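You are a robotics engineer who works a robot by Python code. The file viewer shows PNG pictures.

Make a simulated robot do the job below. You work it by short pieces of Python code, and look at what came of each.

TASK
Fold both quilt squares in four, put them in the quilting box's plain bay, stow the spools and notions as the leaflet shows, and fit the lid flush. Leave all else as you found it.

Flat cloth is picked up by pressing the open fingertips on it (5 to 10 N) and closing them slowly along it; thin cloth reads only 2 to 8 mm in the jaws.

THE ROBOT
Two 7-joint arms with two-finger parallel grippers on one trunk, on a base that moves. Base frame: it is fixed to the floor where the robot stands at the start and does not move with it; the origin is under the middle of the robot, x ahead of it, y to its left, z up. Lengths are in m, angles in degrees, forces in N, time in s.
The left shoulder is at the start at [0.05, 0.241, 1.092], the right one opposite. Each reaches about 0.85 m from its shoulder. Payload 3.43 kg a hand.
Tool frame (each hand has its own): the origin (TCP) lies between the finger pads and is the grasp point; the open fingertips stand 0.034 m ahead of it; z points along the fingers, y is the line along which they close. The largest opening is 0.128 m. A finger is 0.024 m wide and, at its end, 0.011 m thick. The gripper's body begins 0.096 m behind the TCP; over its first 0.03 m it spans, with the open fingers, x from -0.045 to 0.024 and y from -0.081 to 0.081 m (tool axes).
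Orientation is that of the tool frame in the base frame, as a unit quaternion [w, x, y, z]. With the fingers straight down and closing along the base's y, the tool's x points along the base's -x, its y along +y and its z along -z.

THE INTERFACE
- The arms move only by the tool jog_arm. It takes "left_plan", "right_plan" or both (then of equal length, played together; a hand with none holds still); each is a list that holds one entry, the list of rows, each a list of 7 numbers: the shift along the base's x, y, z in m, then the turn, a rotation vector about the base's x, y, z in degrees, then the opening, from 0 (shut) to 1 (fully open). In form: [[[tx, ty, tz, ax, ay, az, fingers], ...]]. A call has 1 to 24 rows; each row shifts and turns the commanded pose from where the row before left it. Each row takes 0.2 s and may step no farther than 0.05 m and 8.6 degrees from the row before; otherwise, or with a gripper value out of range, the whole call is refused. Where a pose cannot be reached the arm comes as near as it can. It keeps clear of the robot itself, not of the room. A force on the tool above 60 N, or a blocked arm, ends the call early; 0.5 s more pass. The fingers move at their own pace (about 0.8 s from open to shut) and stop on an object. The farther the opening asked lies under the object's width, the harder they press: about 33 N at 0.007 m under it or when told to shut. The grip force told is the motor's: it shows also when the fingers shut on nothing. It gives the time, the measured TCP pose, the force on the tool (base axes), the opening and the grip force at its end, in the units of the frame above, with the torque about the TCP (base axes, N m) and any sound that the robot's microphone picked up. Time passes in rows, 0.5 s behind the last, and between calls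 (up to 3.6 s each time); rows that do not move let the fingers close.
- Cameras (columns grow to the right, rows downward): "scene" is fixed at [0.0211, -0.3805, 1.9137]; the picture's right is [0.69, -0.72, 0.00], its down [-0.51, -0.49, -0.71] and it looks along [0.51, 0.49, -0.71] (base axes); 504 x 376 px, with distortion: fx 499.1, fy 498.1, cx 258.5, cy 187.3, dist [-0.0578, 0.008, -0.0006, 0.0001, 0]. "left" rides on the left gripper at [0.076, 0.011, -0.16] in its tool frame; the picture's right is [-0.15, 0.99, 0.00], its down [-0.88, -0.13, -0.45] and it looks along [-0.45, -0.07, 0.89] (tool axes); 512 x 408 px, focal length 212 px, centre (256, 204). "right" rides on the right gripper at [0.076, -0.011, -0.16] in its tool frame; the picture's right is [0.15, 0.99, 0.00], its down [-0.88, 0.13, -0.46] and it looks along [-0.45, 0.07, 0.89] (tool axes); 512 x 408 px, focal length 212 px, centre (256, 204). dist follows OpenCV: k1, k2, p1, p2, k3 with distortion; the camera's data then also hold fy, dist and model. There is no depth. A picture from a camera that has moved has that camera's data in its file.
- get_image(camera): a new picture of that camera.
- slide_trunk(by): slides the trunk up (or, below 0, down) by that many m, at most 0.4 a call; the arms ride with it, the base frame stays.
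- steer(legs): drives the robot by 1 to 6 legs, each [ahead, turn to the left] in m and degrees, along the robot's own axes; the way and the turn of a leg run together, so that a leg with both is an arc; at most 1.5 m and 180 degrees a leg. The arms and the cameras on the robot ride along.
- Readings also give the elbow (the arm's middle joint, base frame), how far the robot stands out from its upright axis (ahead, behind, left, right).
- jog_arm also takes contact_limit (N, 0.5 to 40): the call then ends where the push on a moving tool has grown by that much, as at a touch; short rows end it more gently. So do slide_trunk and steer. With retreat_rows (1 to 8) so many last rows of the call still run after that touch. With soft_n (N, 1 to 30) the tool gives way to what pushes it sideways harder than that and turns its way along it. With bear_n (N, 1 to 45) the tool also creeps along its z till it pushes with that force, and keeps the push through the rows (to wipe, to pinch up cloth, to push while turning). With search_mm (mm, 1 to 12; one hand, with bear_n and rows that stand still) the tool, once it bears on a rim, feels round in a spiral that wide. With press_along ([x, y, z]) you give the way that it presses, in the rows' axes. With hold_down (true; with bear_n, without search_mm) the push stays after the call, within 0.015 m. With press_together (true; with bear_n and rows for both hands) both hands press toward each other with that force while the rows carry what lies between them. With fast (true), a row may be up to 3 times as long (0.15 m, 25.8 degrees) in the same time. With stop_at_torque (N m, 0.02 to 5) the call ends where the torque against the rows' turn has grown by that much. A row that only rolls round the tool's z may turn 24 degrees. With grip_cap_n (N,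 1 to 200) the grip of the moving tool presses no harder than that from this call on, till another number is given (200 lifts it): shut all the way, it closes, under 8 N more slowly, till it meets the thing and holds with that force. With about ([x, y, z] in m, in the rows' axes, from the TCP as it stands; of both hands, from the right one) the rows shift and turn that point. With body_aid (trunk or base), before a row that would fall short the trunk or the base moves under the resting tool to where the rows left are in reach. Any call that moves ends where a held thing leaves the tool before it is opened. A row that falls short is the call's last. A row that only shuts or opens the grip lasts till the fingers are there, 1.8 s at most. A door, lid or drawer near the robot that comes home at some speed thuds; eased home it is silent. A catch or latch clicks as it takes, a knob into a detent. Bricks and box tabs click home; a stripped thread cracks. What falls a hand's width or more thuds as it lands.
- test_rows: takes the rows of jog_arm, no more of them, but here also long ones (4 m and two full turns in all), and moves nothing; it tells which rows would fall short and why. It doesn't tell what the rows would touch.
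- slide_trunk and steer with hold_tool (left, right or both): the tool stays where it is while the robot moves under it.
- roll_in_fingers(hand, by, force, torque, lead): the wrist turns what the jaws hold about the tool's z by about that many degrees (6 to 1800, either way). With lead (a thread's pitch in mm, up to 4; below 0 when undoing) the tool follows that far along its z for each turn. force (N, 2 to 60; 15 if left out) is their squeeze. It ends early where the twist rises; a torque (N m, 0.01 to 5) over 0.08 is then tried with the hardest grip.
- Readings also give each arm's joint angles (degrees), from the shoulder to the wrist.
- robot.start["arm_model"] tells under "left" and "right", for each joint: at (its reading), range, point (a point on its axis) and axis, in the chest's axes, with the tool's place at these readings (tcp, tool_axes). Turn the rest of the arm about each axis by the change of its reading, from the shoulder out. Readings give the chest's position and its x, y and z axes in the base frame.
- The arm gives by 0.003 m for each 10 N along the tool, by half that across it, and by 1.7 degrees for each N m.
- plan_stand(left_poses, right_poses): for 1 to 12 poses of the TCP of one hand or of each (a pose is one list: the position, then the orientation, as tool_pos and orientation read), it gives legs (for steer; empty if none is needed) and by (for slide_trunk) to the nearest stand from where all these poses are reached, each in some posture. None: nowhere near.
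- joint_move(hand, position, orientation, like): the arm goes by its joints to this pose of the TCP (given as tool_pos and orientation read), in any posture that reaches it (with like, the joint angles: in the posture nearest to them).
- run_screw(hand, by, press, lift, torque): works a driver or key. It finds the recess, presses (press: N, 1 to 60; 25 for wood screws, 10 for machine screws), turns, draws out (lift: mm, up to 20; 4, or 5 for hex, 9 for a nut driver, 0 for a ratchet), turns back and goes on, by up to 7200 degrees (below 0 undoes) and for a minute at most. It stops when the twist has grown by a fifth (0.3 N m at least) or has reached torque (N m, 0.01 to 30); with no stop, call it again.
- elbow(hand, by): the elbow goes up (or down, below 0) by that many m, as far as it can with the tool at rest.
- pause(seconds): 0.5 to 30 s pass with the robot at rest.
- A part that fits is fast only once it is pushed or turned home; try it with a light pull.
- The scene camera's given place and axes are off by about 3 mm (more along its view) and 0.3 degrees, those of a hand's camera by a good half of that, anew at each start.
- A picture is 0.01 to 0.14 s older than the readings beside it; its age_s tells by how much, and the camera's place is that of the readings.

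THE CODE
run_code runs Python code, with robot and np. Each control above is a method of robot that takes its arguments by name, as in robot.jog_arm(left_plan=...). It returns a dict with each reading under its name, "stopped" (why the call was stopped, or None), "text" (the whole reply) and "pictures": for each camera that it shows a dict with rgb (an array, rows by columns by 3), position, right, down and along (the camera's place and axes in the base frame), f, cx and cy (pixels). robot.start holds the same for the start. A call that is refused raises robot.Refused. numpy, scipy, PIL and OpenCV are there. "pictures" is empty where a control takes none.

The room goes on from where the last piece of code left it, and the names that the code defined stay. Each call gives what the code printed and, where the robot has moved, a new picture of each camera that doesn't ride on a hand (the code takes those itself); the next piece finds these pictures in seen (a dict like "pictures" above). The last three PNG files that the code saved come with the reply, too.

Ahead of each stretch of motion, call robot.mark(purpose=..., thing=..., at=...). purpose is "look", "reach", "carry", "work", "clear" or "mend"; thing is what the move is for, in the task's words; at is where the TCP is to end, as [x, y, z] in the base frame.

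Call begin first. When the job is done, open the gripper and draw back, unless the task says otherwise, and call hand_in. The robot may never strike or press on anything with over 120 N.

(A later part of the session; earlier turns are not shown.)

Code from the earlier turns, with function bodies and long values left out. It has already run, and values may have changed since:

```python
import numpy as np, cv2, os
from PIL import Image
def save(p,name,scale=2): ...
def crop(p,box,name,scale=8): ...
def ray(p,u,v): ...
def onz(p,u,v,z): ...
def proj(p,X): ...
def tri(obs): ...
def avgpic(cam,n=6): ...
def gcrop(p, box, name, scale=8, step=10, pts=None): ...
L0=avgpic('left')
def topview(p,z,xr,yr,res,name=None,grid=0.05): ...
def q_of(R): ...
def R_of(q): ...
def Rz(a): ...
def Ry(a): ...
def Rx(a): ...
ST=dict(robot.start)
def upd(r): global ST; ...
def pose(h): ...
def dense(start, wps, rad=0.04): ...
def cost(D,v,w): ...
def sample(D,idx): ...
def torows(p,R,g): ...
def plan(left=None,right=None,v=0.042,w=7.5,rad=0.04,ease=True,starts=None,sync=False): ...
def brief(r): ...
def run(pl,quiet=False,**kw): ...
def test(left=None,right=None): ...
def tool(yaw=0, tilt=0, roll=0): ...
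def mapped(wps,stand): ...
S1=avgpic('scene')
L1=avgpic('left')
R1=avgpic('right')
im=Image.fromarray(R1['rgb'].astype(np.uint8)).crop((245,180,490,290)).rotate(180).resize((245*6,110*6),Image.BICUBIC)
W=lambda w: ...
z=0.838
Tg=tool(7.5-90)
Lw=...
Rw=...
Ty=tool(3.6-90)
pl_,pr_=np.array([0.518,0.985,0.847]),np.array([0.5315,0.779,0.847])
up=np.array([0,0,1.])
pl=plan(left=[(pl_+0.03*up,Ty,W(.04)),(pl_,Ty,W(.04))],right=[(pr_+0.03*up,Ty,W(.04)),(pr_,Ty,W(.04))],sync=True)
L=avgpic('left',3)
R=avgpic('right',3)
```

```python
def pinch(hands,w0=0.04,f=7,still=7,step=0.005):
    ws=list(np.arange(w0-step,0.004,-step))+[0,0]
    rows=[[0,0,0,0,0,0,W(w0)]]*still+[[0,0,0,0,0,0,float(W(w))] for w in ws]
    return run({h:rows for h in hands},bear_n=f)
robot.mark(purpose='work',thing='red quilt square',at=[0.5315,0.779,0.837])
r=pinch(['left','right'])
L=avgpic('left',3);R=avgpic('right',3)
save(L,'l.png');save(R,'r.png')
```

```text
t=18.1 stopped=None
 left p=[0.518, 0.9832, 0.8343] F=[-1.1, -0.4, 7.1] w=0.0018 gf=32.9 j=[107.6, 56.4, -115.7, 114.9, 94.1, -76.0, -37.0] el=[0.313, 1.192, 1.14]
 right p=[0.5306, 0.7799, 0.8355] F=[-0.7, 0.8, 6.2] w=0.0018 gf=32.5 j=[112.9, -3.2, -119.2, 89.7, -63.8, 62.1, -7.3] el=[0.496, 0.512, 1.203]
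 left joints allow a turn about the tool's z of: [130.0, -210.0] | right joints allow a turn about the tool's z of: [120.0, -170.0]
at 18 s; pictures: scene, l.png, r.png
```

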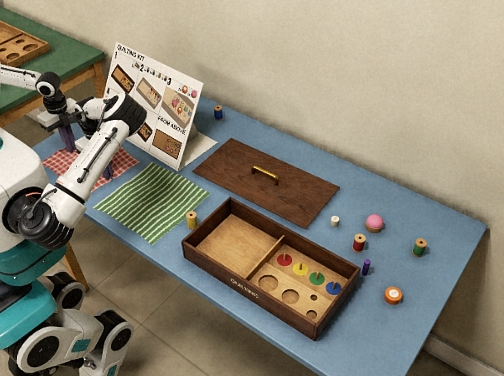

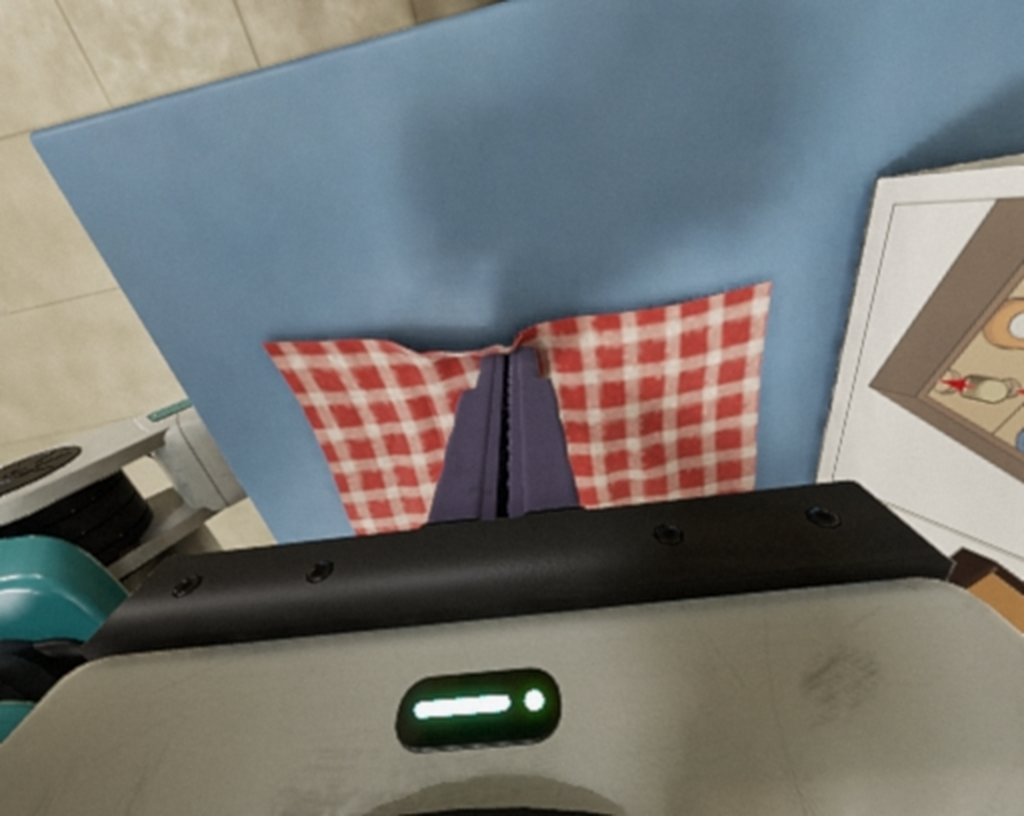

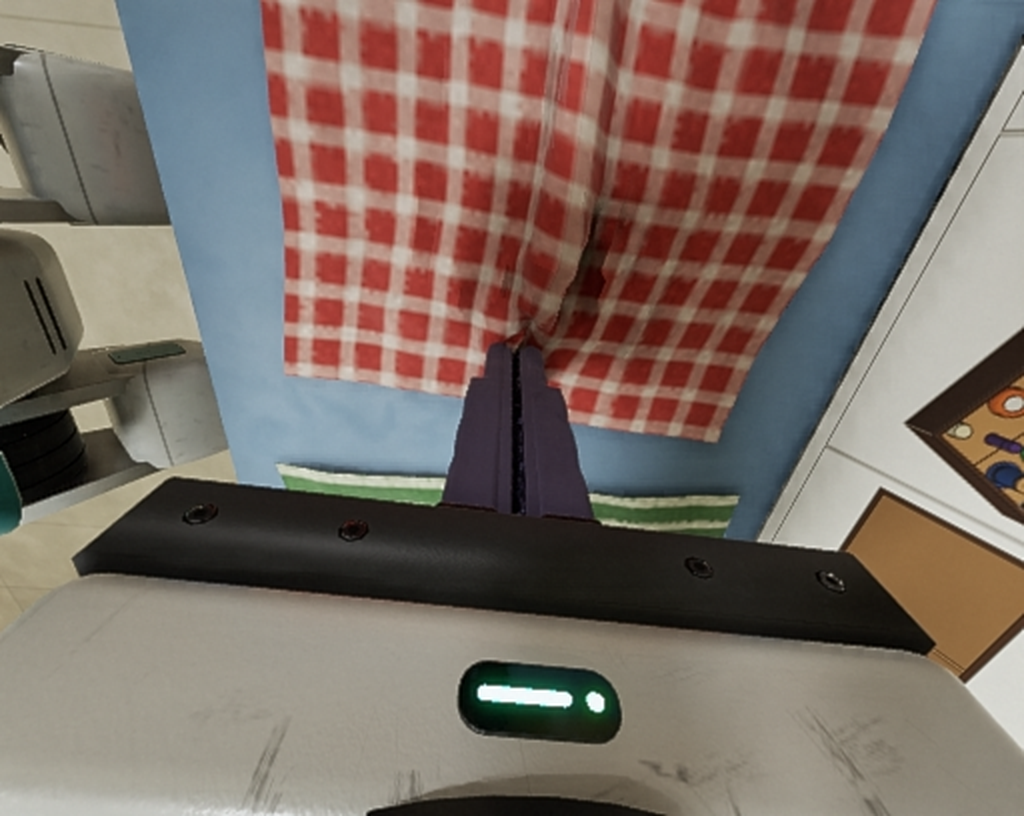

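```python
u=Rz(3.6)@np.array([1.,0,0]); vv=Rz(3.6)@np.array([0,1.,0])
PL,PR=pose('left')[0],pose('right')[0]
robot.mark(purpose='work',thing='red quilt square',at=list(PR+0.135*up+0.075*u))
f=lambda P:[(P+0.11*up,Ty,0),(P+0.135*up+0.075*u,Ty,0)]
r=run(plan(left=f(PL),right=f(PR),v=0.022,sync=True))
L=avgpic('left',3);R=avgpic('right',3);S=avgpic('scene',3)
save(L,'l.png');save(R,'r.png');crop(S,(20,50,220,250),'s.png',5)
```

```text
t=20.6 stopped=None
 left p=[0.5928, 0.9878, 0.9661] F=[-1.8, -3.4, 1.2] w=0.0018 gf=33.3 j=[115.7, 45.9, -106.4, 92.1, 108.1, -92.1, -48.9] el=[0.346, 1.156, 1.186]
 right p=[0.606, 0.7835, 0.9669] F=[-0.8, 1.9, 0.9] w=0.0018 gf=33.3 j=[117.5, -2.9, -110.1, 67.1, -56.0, 83.3, -24.2] el=[0.485, 0.51, 1.228]
 left joints allow a turn about the tool's z of: [120.0, -230.0] | right joints allow a turn about the tool's z of: [160.0, -150.0]
at 21 s; pictures: scene, l.png, r.png, s.png
```

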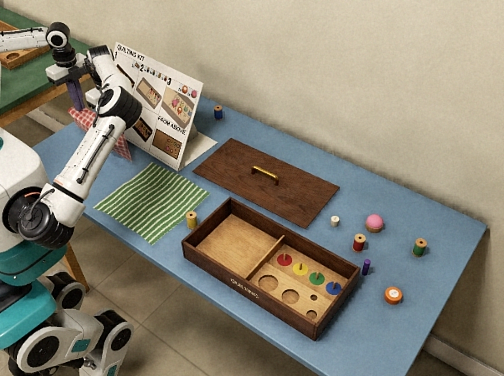

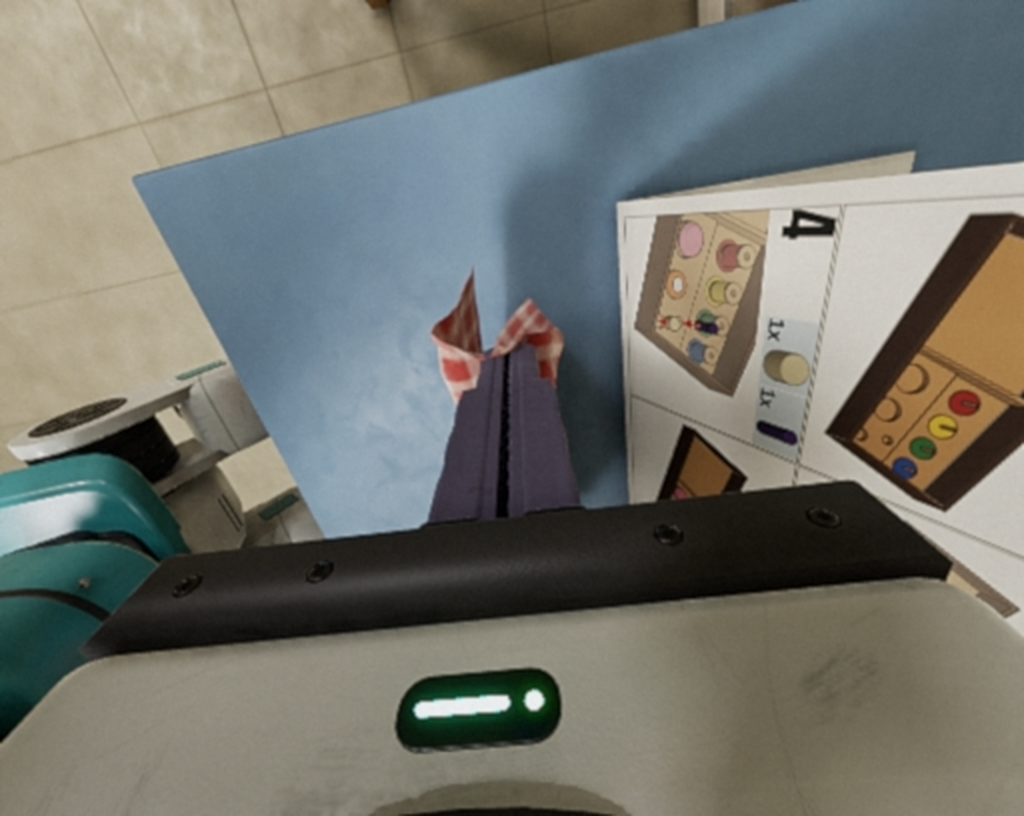

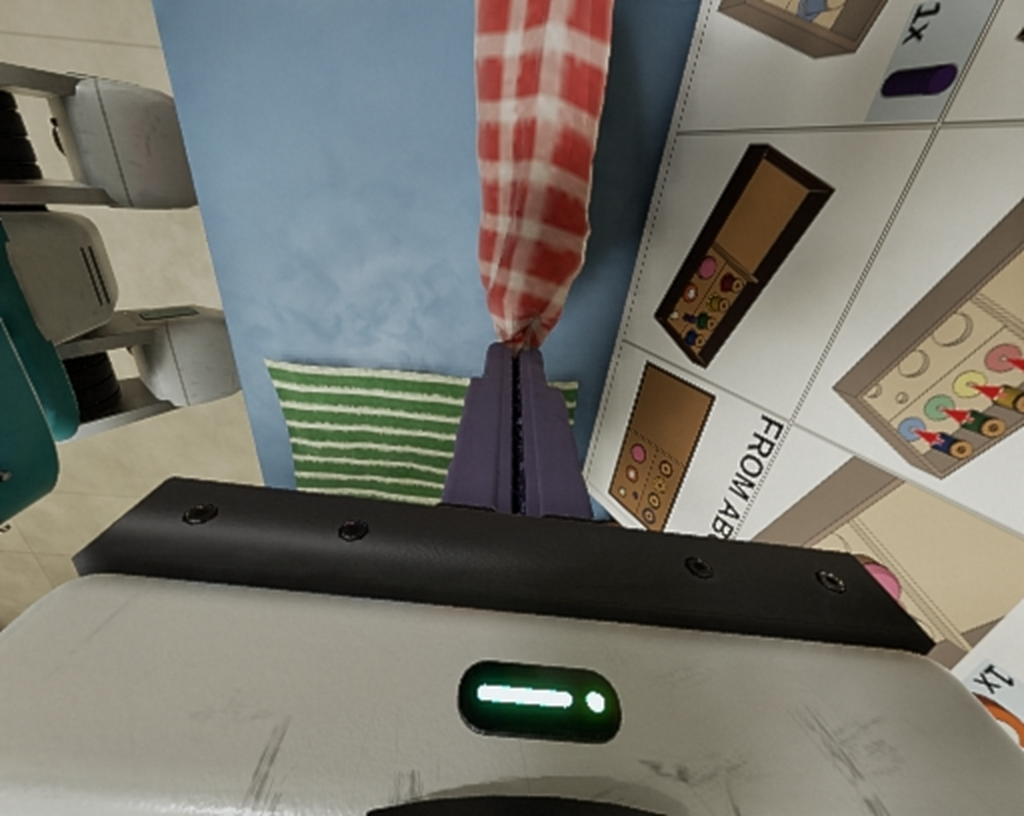

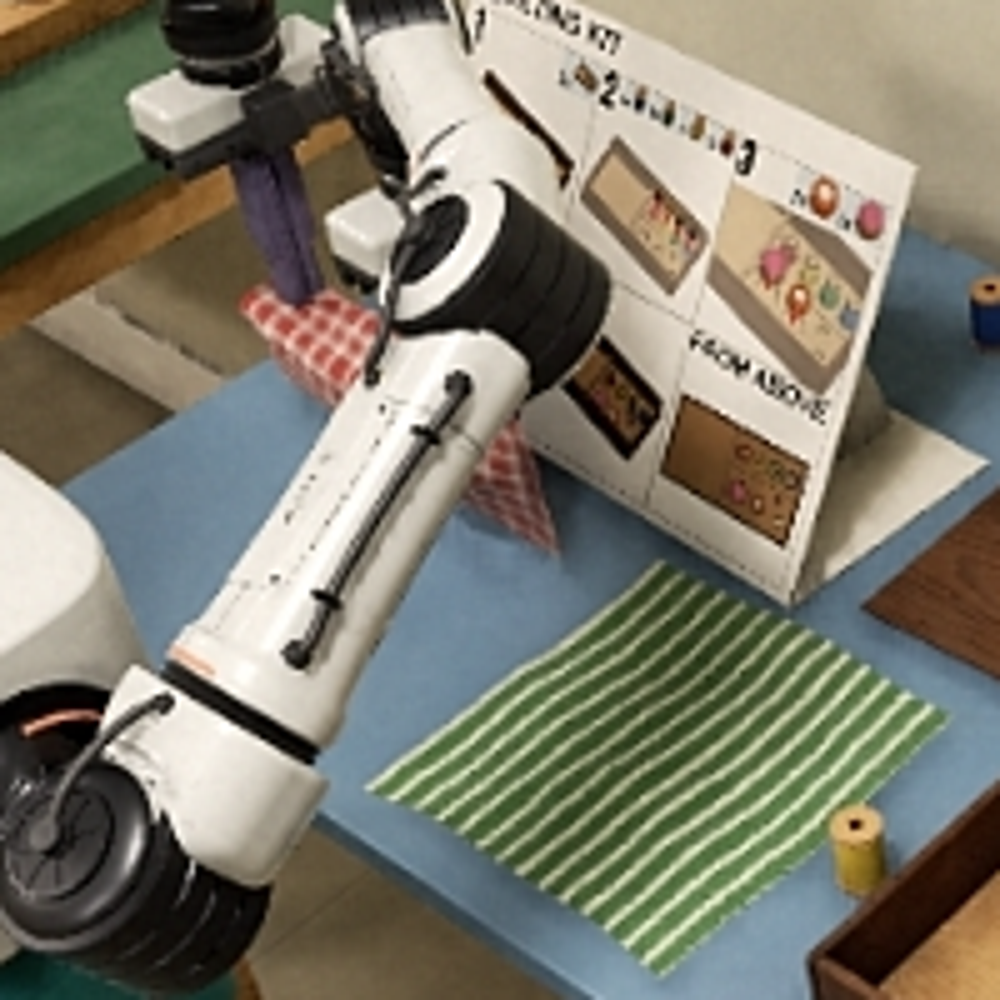

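```python
PL,PR=pose('left')[0],pose('right')[0]
def f(P):
    e=P-0.155*u; e[2]=0.847
    return [(P-0.04*u-0.02*up,Ty,0),(P-0.115*u-0.095*up,Ty,0),(e,Ty,0)]
robot.mark(purpose='work',thing='red quilt square',at=list(f(PR)[-1][0]))
r=run(plan(left=f(PL),right=f(PR),v=0.02,sync=True))
L=avgpic('left',3);R=avgpic('right',3);S=avgpic('scene',3)
save(L,'l.png');save(R,'r.png');crop(S,(20,50,220,250),'s.png',5)
```

```text
t=23.6 stopped=None
 left p=[0.4377, 0.9781, 0.8466] F=[-0.4, -1.9, 1.0] w=0.0015 gf=32.4 j=[111.3, 67.0, -116.0, 132.8, 91.5, -79.7, -28.7] el=[0.261, 1.216, 1.135]
 right p=[0.4512, 0.7736, 0.8469] F=[1.2, 1.4, 0.5] w=0.0018 gf=32.7 j=[118.8, -3.9, -116.3, 104.7, -65.1, 58.1, 7.2] el=[0.482, 0.515, 1.234]
 left joints allow a turn about the tool's z of: [140.0, -200.0] | right joints allow a turn about the tool's z of: [90.0, -180.0]
at 24 s; pictures: scene, l.png, r.png, s.png
```

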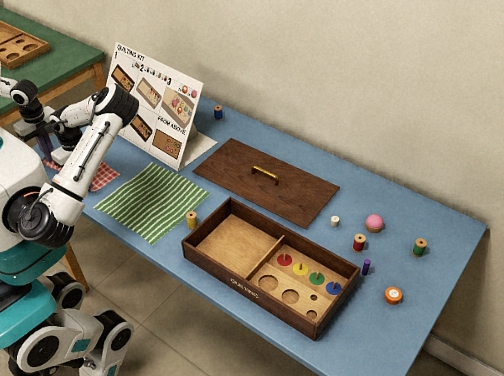

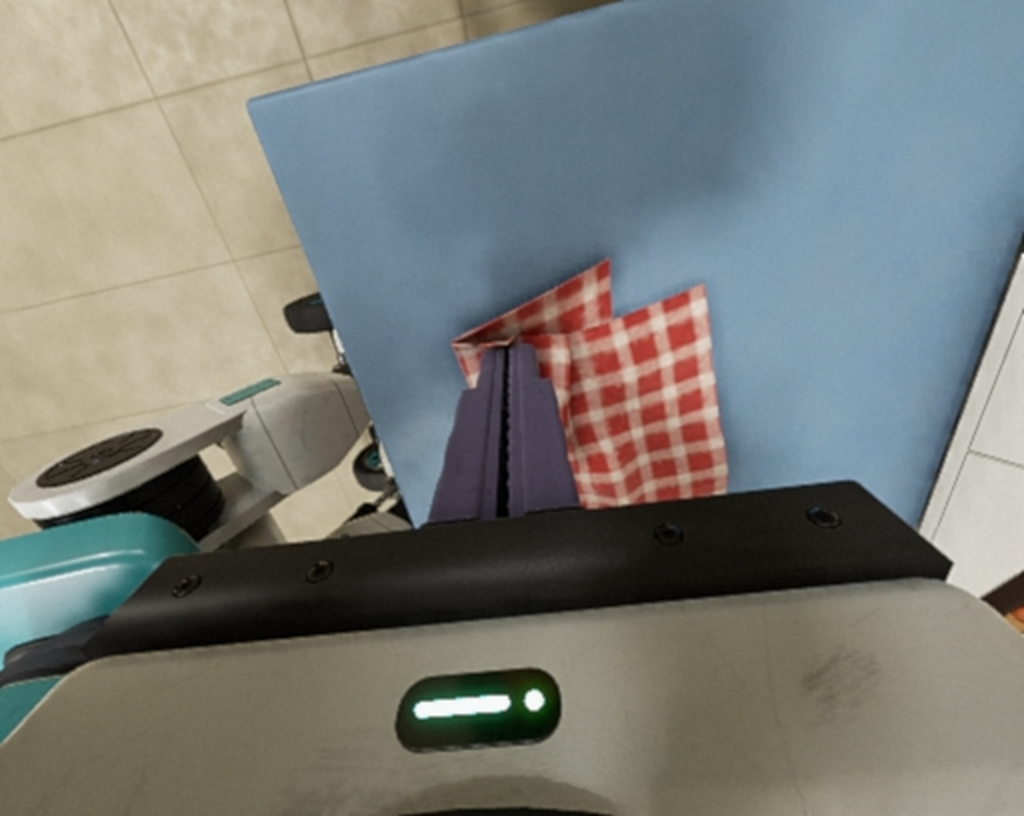

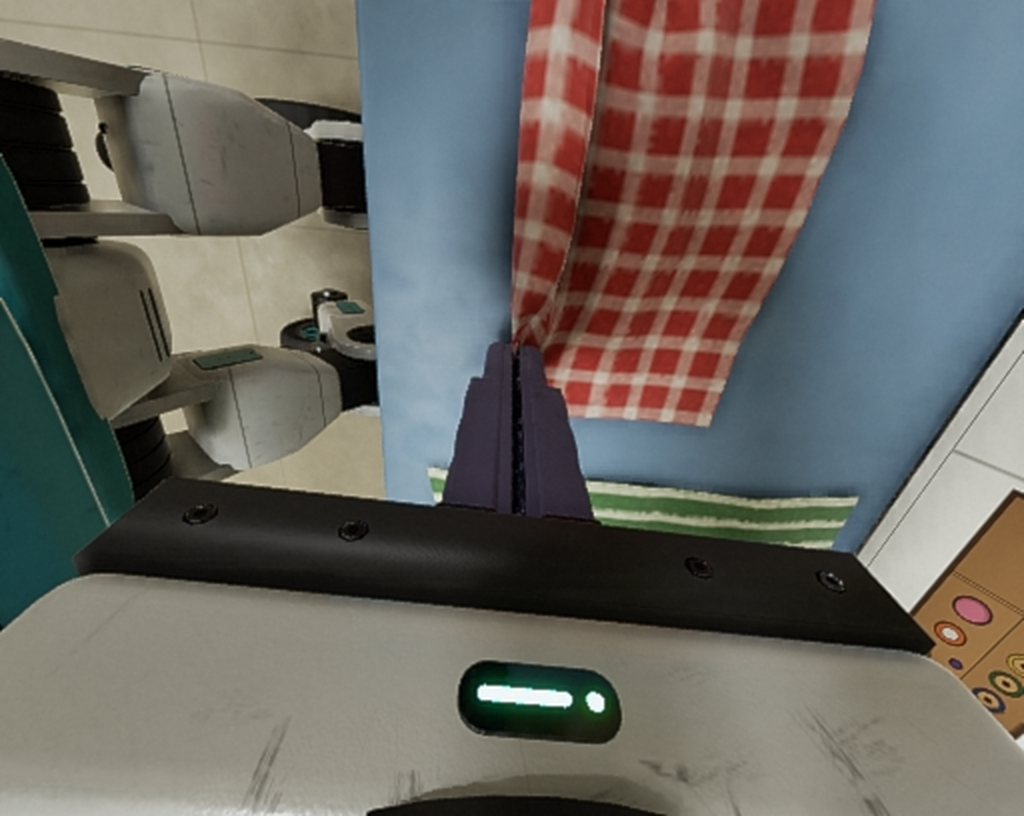

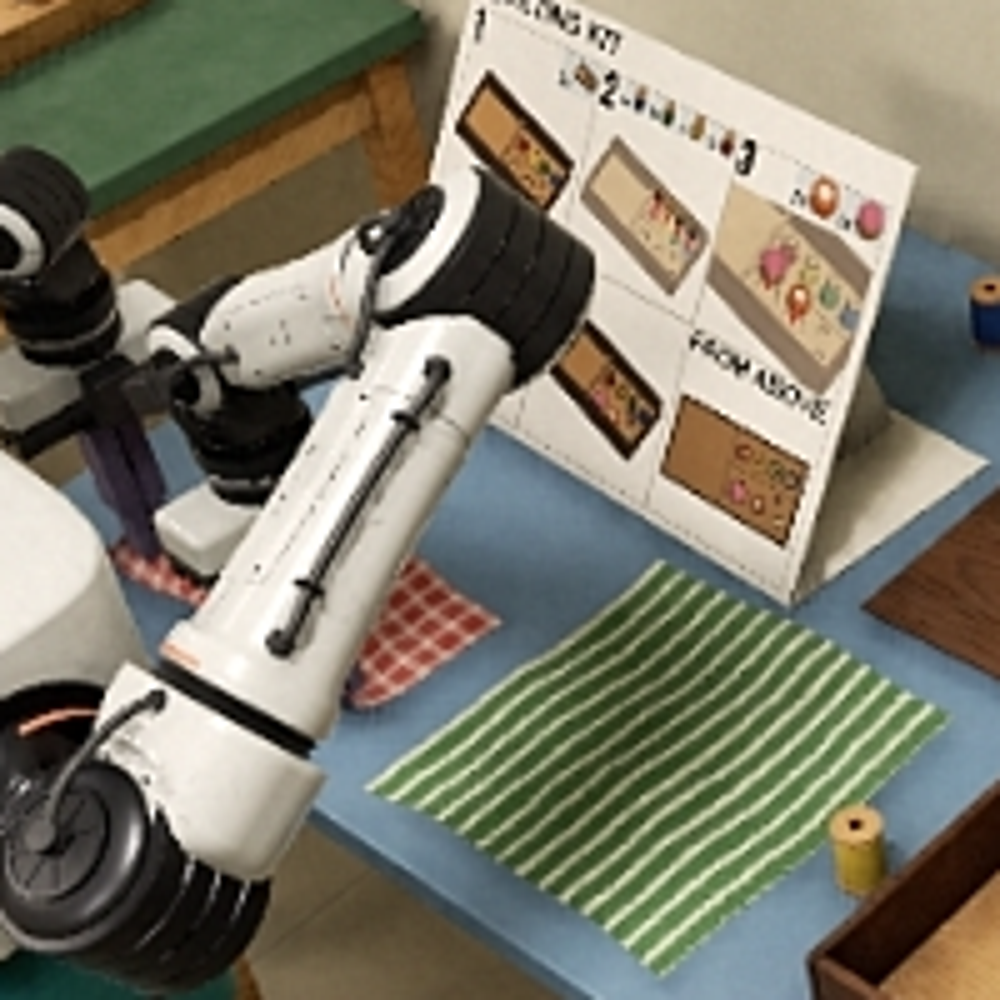

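```python
ZT=0.801
a=topview(L,0.804,(0.36,0.62),(0.88,1.08),0.0003,'l.png',0.02)
b=topview(R,0.804,(0.36,0.62),(0.70,0.95),0.0003,'r.png',0.02)
crop(L,(205,115,375,260),'l2.png',7)
```

```text
at 24 s; pictures: l.png, r.png, l2.png
```

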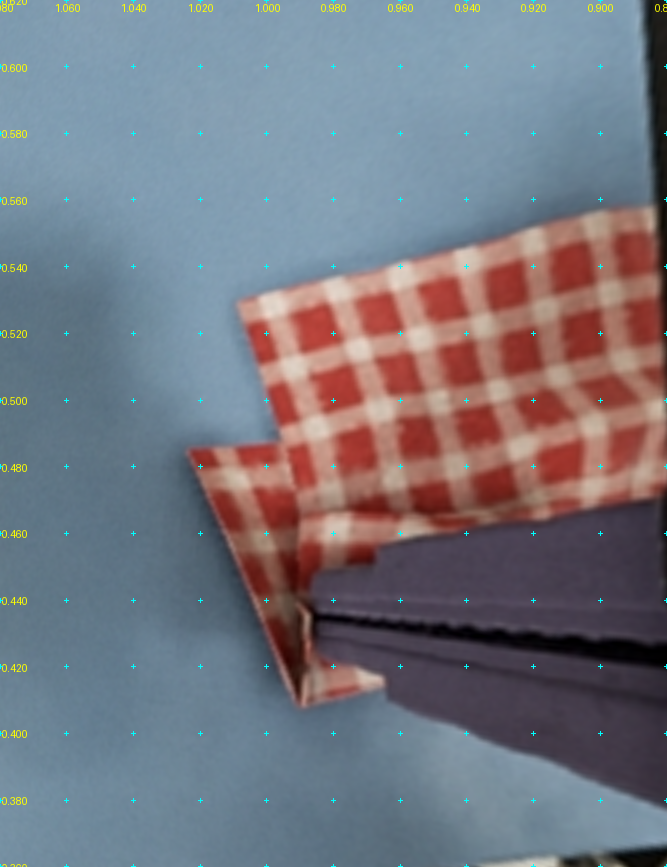

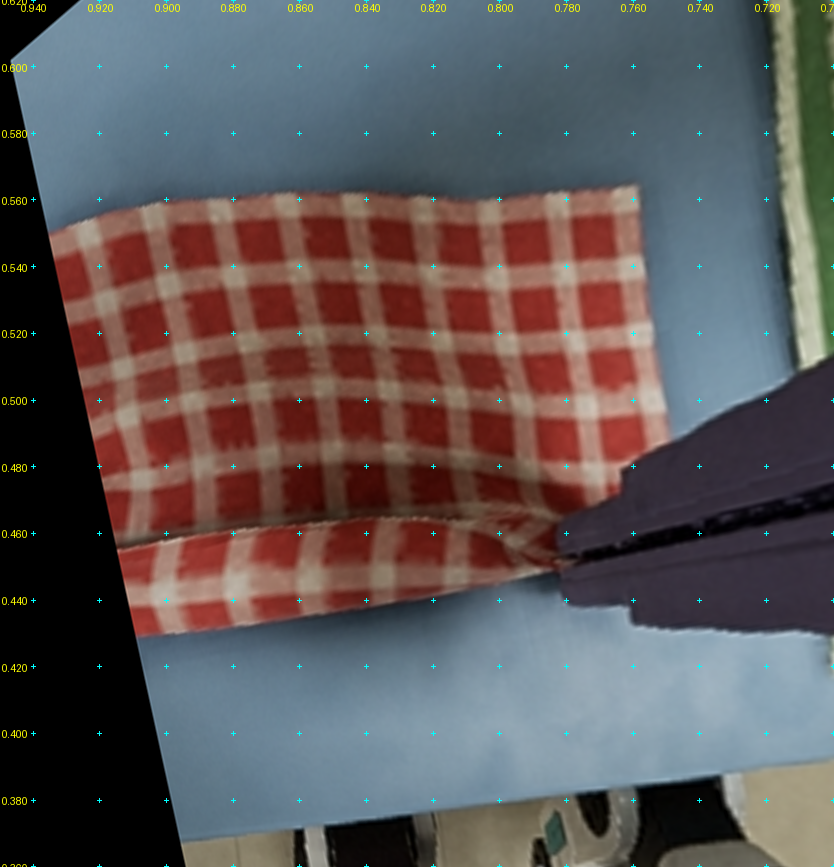

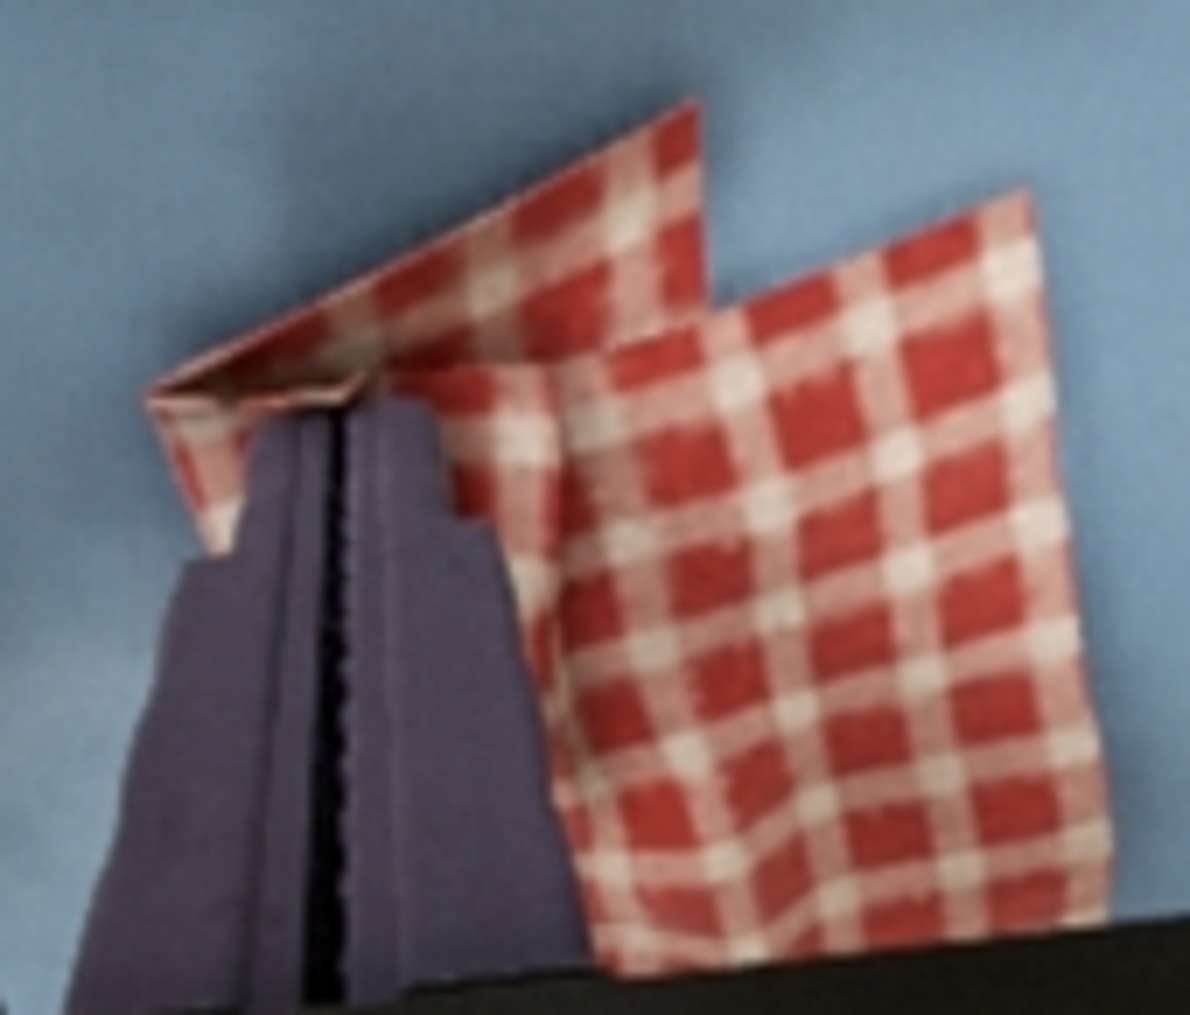

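```python
def tip_pose(tip,R): return np.array(tip)-R[:,2]*0.034
def lean(yaw,ang,R): # turn R so that the fingers point toward heading yaw by ang
    return Rz(yaw)@Ry(-ang)@Rz(-yaw)@R
PL,PR=pose('left')[0],pose('right')[0]
tl,tr=PL-0.034*up,PR-0.034*up
cx,cy,ch=ST['robot x, y, heading']
for back,dz in ((0,0),(0,0.12),(0.1,0),(0.1,0.1),(0.15,0.05),(0.2,0)):
    sh=np.array([np.cos(np.radians(ch)),np.sin(np.radians(ch)),0])*back-dz*up
    print('back',back,'dz',dz)
    f=lambda t:[(tip_pose(t+sh+0.006*up*a/60,lean(3.6,a,Ty)),lean(3.6,a,Ty),0) for a in (0,15,30,45,60,75)]
    test(f(tl),f(tr))
```

```text
back 0 dz 0
left hand would fall short: row 2, 3, 4, 5, 6 (row 2: joint 4 at its end (1 is at the shoulder); short by 0.002 m and 3.0 degrees; the last pose is in reach with the trunk moved by 0.05 m; with body_aid the robot looks for a place from which the rows are in reach)
right hand would fall short: row 4, 5, 6 (row 4: the arm would meet the robot's body; short by 0.008 m and 14.0 degrees; no clear posture reaches the last pose from here; it does with the base -0.2 m ahead and 0.0 to the left; with body_aid the robot looks for a place from which the rows are in reach)
back 0 dz 0.12
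left hand would fall short: row 3, 4, 5, 6 (row 3: joint 4 at its end (1 is at the shoulder); short by 0.003 m and 4.0 degrees; another posture of the arm reaches the last pose; with body_aid the robot looks for a place from which the rows are in reach)
right hand would fall short: row 4, 5, 6 (row 4: the arm would meet the robot's body; short by 0.006 m and 11.0 degrees; no clear posture reaches the last pose from here; it does with the base -0.2 m ahead and 0.0 to the left and the trunk moved by -0.15; with body_aid the robot looks for a place from which the rows are in reach)
back 0.1 dz 0
left hand would fall short: row 4, 5, 6 (row 4: joint 4 at its end (1 is at the shoulder); short by 0.004 m and 7.0 degrees; another posture of the arm reaches the last pose; with body_aid the robot looks for a place from which the rows are in reach)
right hand would fall short: row 6 (row 6: the arm would meet the robot's body; short by 0.004 m and 7.0 degrees; no clear posture reaches the last pose from here; it does with the base -0.1 m ahead and 0.0 to the left; it does with the tool turned by [-1.0, 15.0, 0.0] degrees about the base axes; with body_aid the robot looks for a place from which the rows are in reach)
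back 0.1 dz 0.1
right hand would fall short: row 6 (row 6: the arm would meet the robot's body; short by 0.005 m and 10.0 degrees; no clear posture reaches the last pose from here; it does with the base -0.1 m ahead and 0.0 to the left and the trunk moved by -0.15; it does with the tool turned by [-1.0, 15.0, 0.0] degrees about the base axes; with body_aid the robot looks for a place from which the rows are in reach)
back 0.15 dz 0.05
every row is in reach
back 0.2 dz 0
every row is in reach
at 24 s; pictures: scene
```

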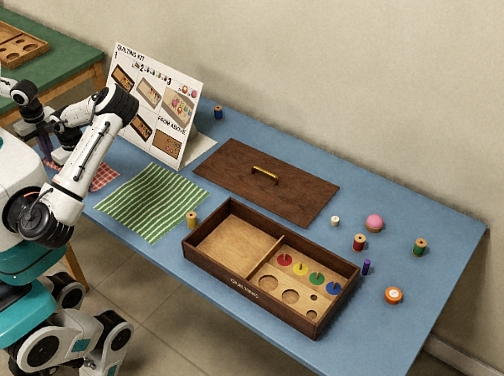

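```python
PL,PR=pose('left')[0],pose('right')[0]
robot.mark(purpose='clear',thing='red quilt square',at=list(PR+0.12*up+0.04*u-0.04*vv))
rows0=[[0,0,0,0,0,0,W(0.02)],[0,0,0,0,0,0,W(0.035)]]
st={'left':(PL,Ty,W(.035)),'right':(PR,Ty,W(.035))}
pl=plan(left=[(PL+0.06*up,Ty,W(.04)),(PL+0.12*up+0.04*u-0.06*vv,Ty,W(.04))],right=[(PR+0.06*up,Ty,W(.04)),(PR+0.12*up+0.04*u-0.06*vv,Ty,W(.04))],v=0.03,sync=True,starts=st)
r=run({h:rows0+pl[h] for h in pl})
L=avgpic('left',3);R=avgpic('right',3);S=avgpic('scene',3)
a=topview(L,0.805,(0.34,0.62),(0.72,1.08),0.0004,'l.png',0.02)
b=topview(R,0.805,(0.34,0.62),(0.72,1.08),0.0004,'r.png',0.02)
crop(S,(20,90,180,230),'s.png',6)
```

```text
t=26.6 stopped=None
 left p=[0.4816, 0.9219, 0.9672] F=[-1.6, 0.4, 0.1] w=0.0396 gf=0.1 j=[121.8, 51.0, -104.6, 120.2, 112.0, -89.5, -26.0] el=[0.316, 1.172, 1.199]
 right p=[0.4946, 0.7169, 0.9672] F=[-0.4, 0.3, 0.1] w=0.0399 gf=0.1 j=[127.9, 12.3, -108.9, 104.5, -55.2, 73.7, -6.6] el=[0.464, 0.426, 1.276]
 left joints allow a turn about the tool's z of: [150.0, -210.0] | right joints allow a turn about the tool's z of: [220.0, -170.0]
at 27 s; pictures: scene, l.png, r.png, s.png
```

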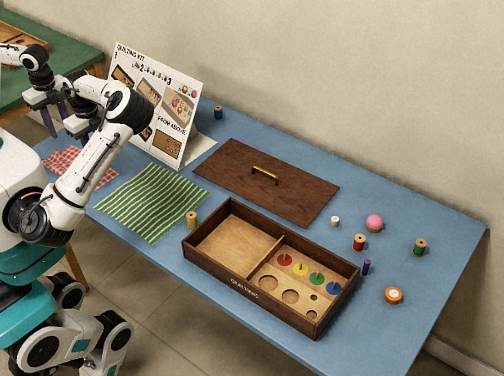

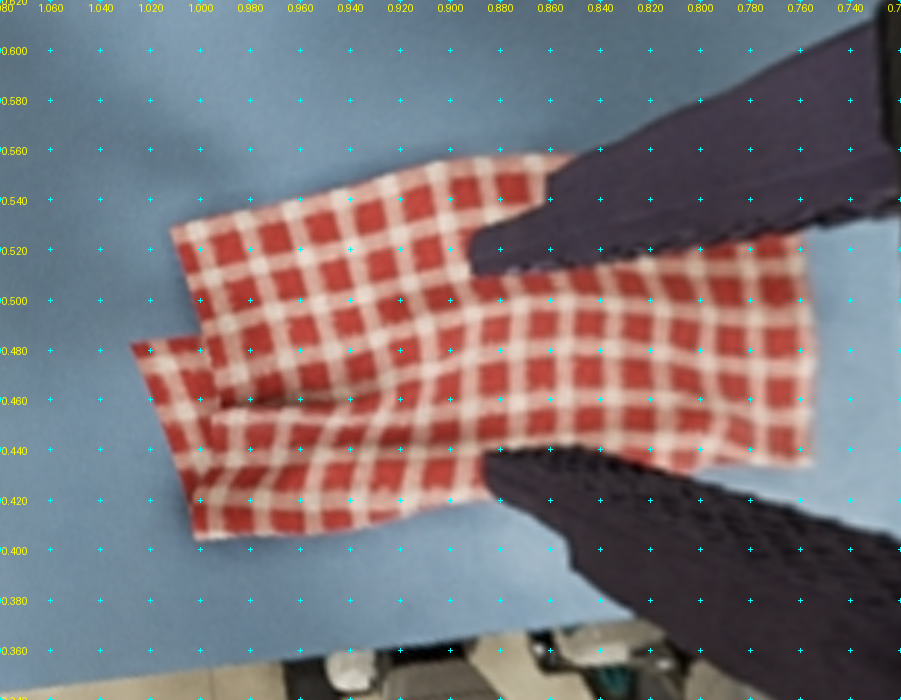

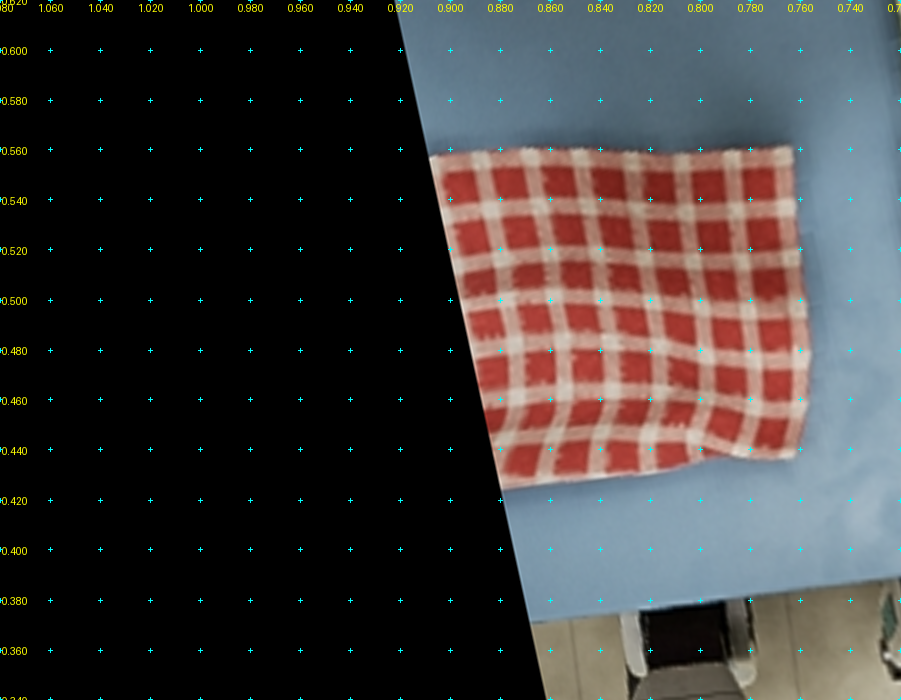

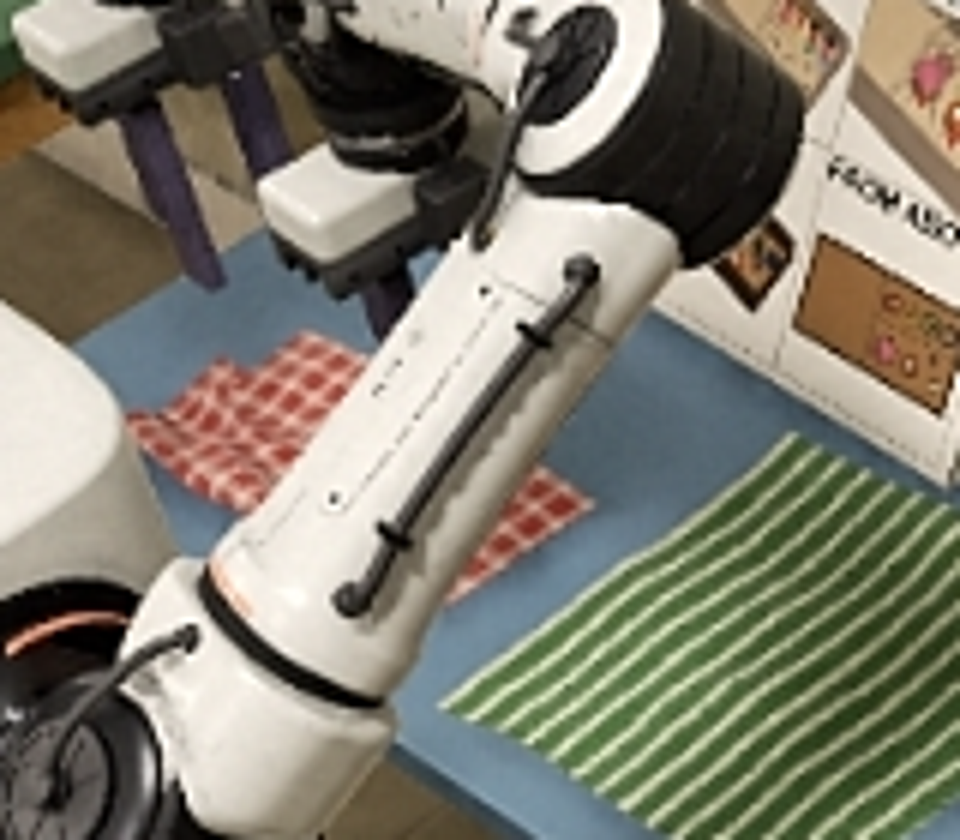

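```python
T7=tool(7)
pa=np.array([0.467,0.988,0.856])
prr=np.array([0.60,0.49,0.93])
test([(pa,T7,W(.04)),([0.485,0.88,0.94],T7,0),([0.505,0.78,0.85],T7,0)],[(prr,tool(7.5-90),W(.04))]*3)
robot.mark(purpose='reach',thing='red quilt square',at=[0.467,0.988,0.838])
r=run(plan(left=[(pa+0.03*up,T7,W(.04)),(pa,T7,W(.04))],right=[(prr,tool(7.5-90),W(.04))]))
L=avgpic('left',3);R=avgpic('right',3)
save(L,'l.png');save(R,'r.png')
```

```text
every row is in reach
t=30.1 stopped=None
 left p=[0.4675, 0.9882, 0.8564] F=[-2.7, 0.2, 0.9] w=0.0396 gf=0.1 j=[117.7, 62.9, -122.0, 125.8, 96.0, -77.5, 59.3] el=[0.274, 1.208, 1.156]
 right p=[0.5998, 0.4892, 0.9291] F=[-1.0, 0.2, 0.2] w=0.0399 gf=0.0 j=[126.4, 47.2, -123.5, 107.3, -68.7, 78.6, -40.1] el=[0.423, 0.252, 1.217]
 left joints allow a turn about the tool's z of: [230.0, -110.0] | right joints allow a turn about the tool's z of: [220.0, -130.0]
at 30 s; pictures: scene, l.png, r.png
```

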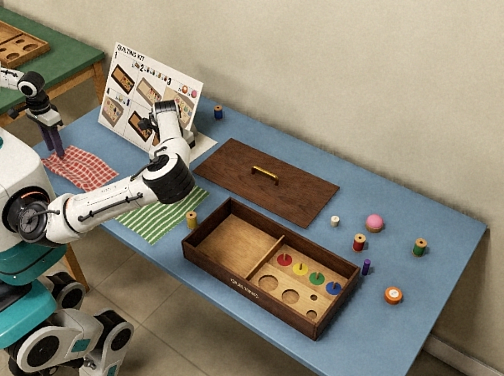

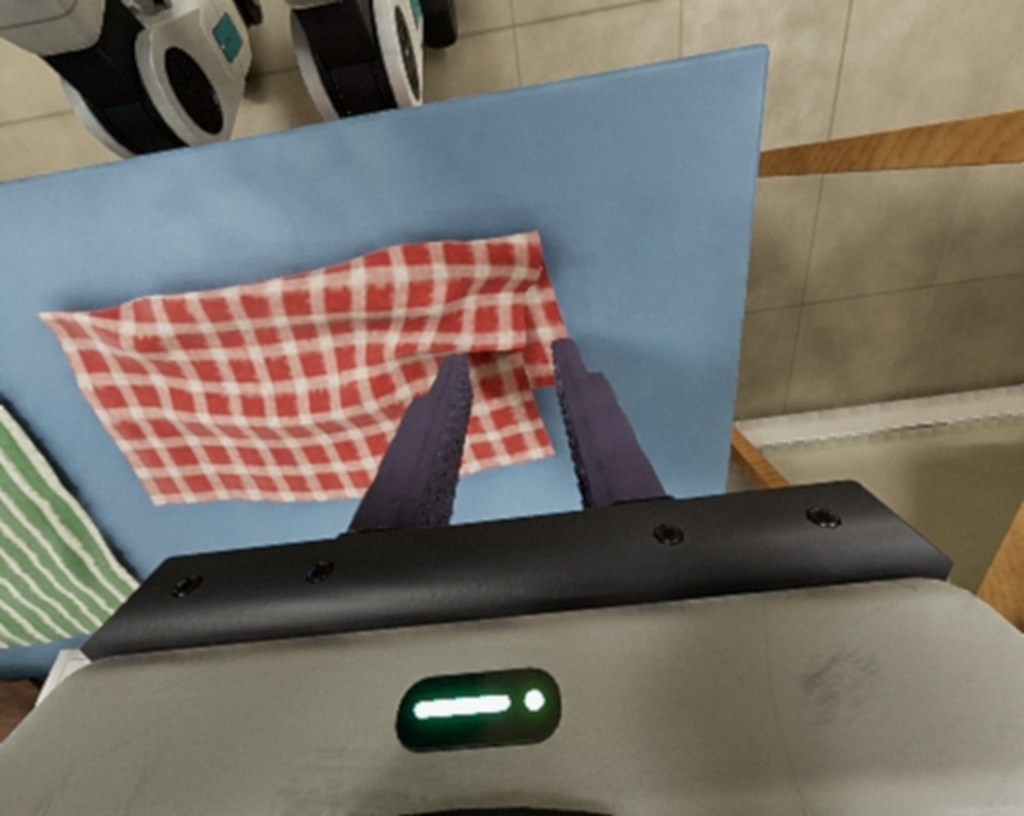

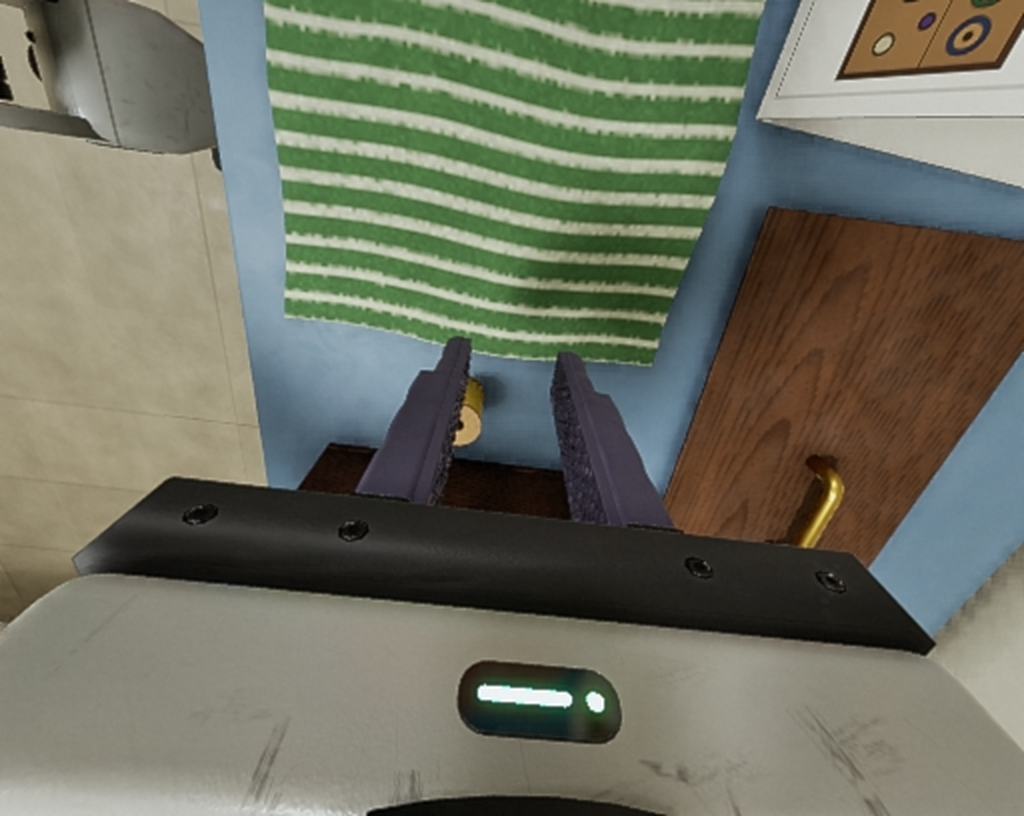

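```python
topview(L,0.804,(0.36,0.60),(0.72,1.08),0.0004,'t.png',0.02)
robot.mark(purpose='work',thing='red quilt square',at=[0.467,0.988,0.837])
r=pinch(['left'],still=9)
L=avgpic('left',3)
save(L,'l.png')
crop(L,(180,100,330,250),'l2.png',7)
```

```text
t=35.1 stopped=None
 left p=[0.4675, 0.9874, 0.8356] F=[-0.8, -0.4, 7.1] w=0.0000 gf=26.0 j=[114.6, 62.6, -122.9, 125.7, 92.9, -75.0, 59.9] el=[0.278, 1.207, 1.149]
 right p=[0.5996, 0.4892, 0.9291] F=[-0.9, 0.2, 0.3] w=0.0399 gf=0.2 j=[126.5, 47.2, -123.4, 107.4, -68.7, 78.6, -40.1] el=[0.423, 0.252, 1.217]
 left joints allow a turn about the tool's z of: [230.0, -110.0]
at 35 s; pictures: scene, t.png, l.png, l2.png
```

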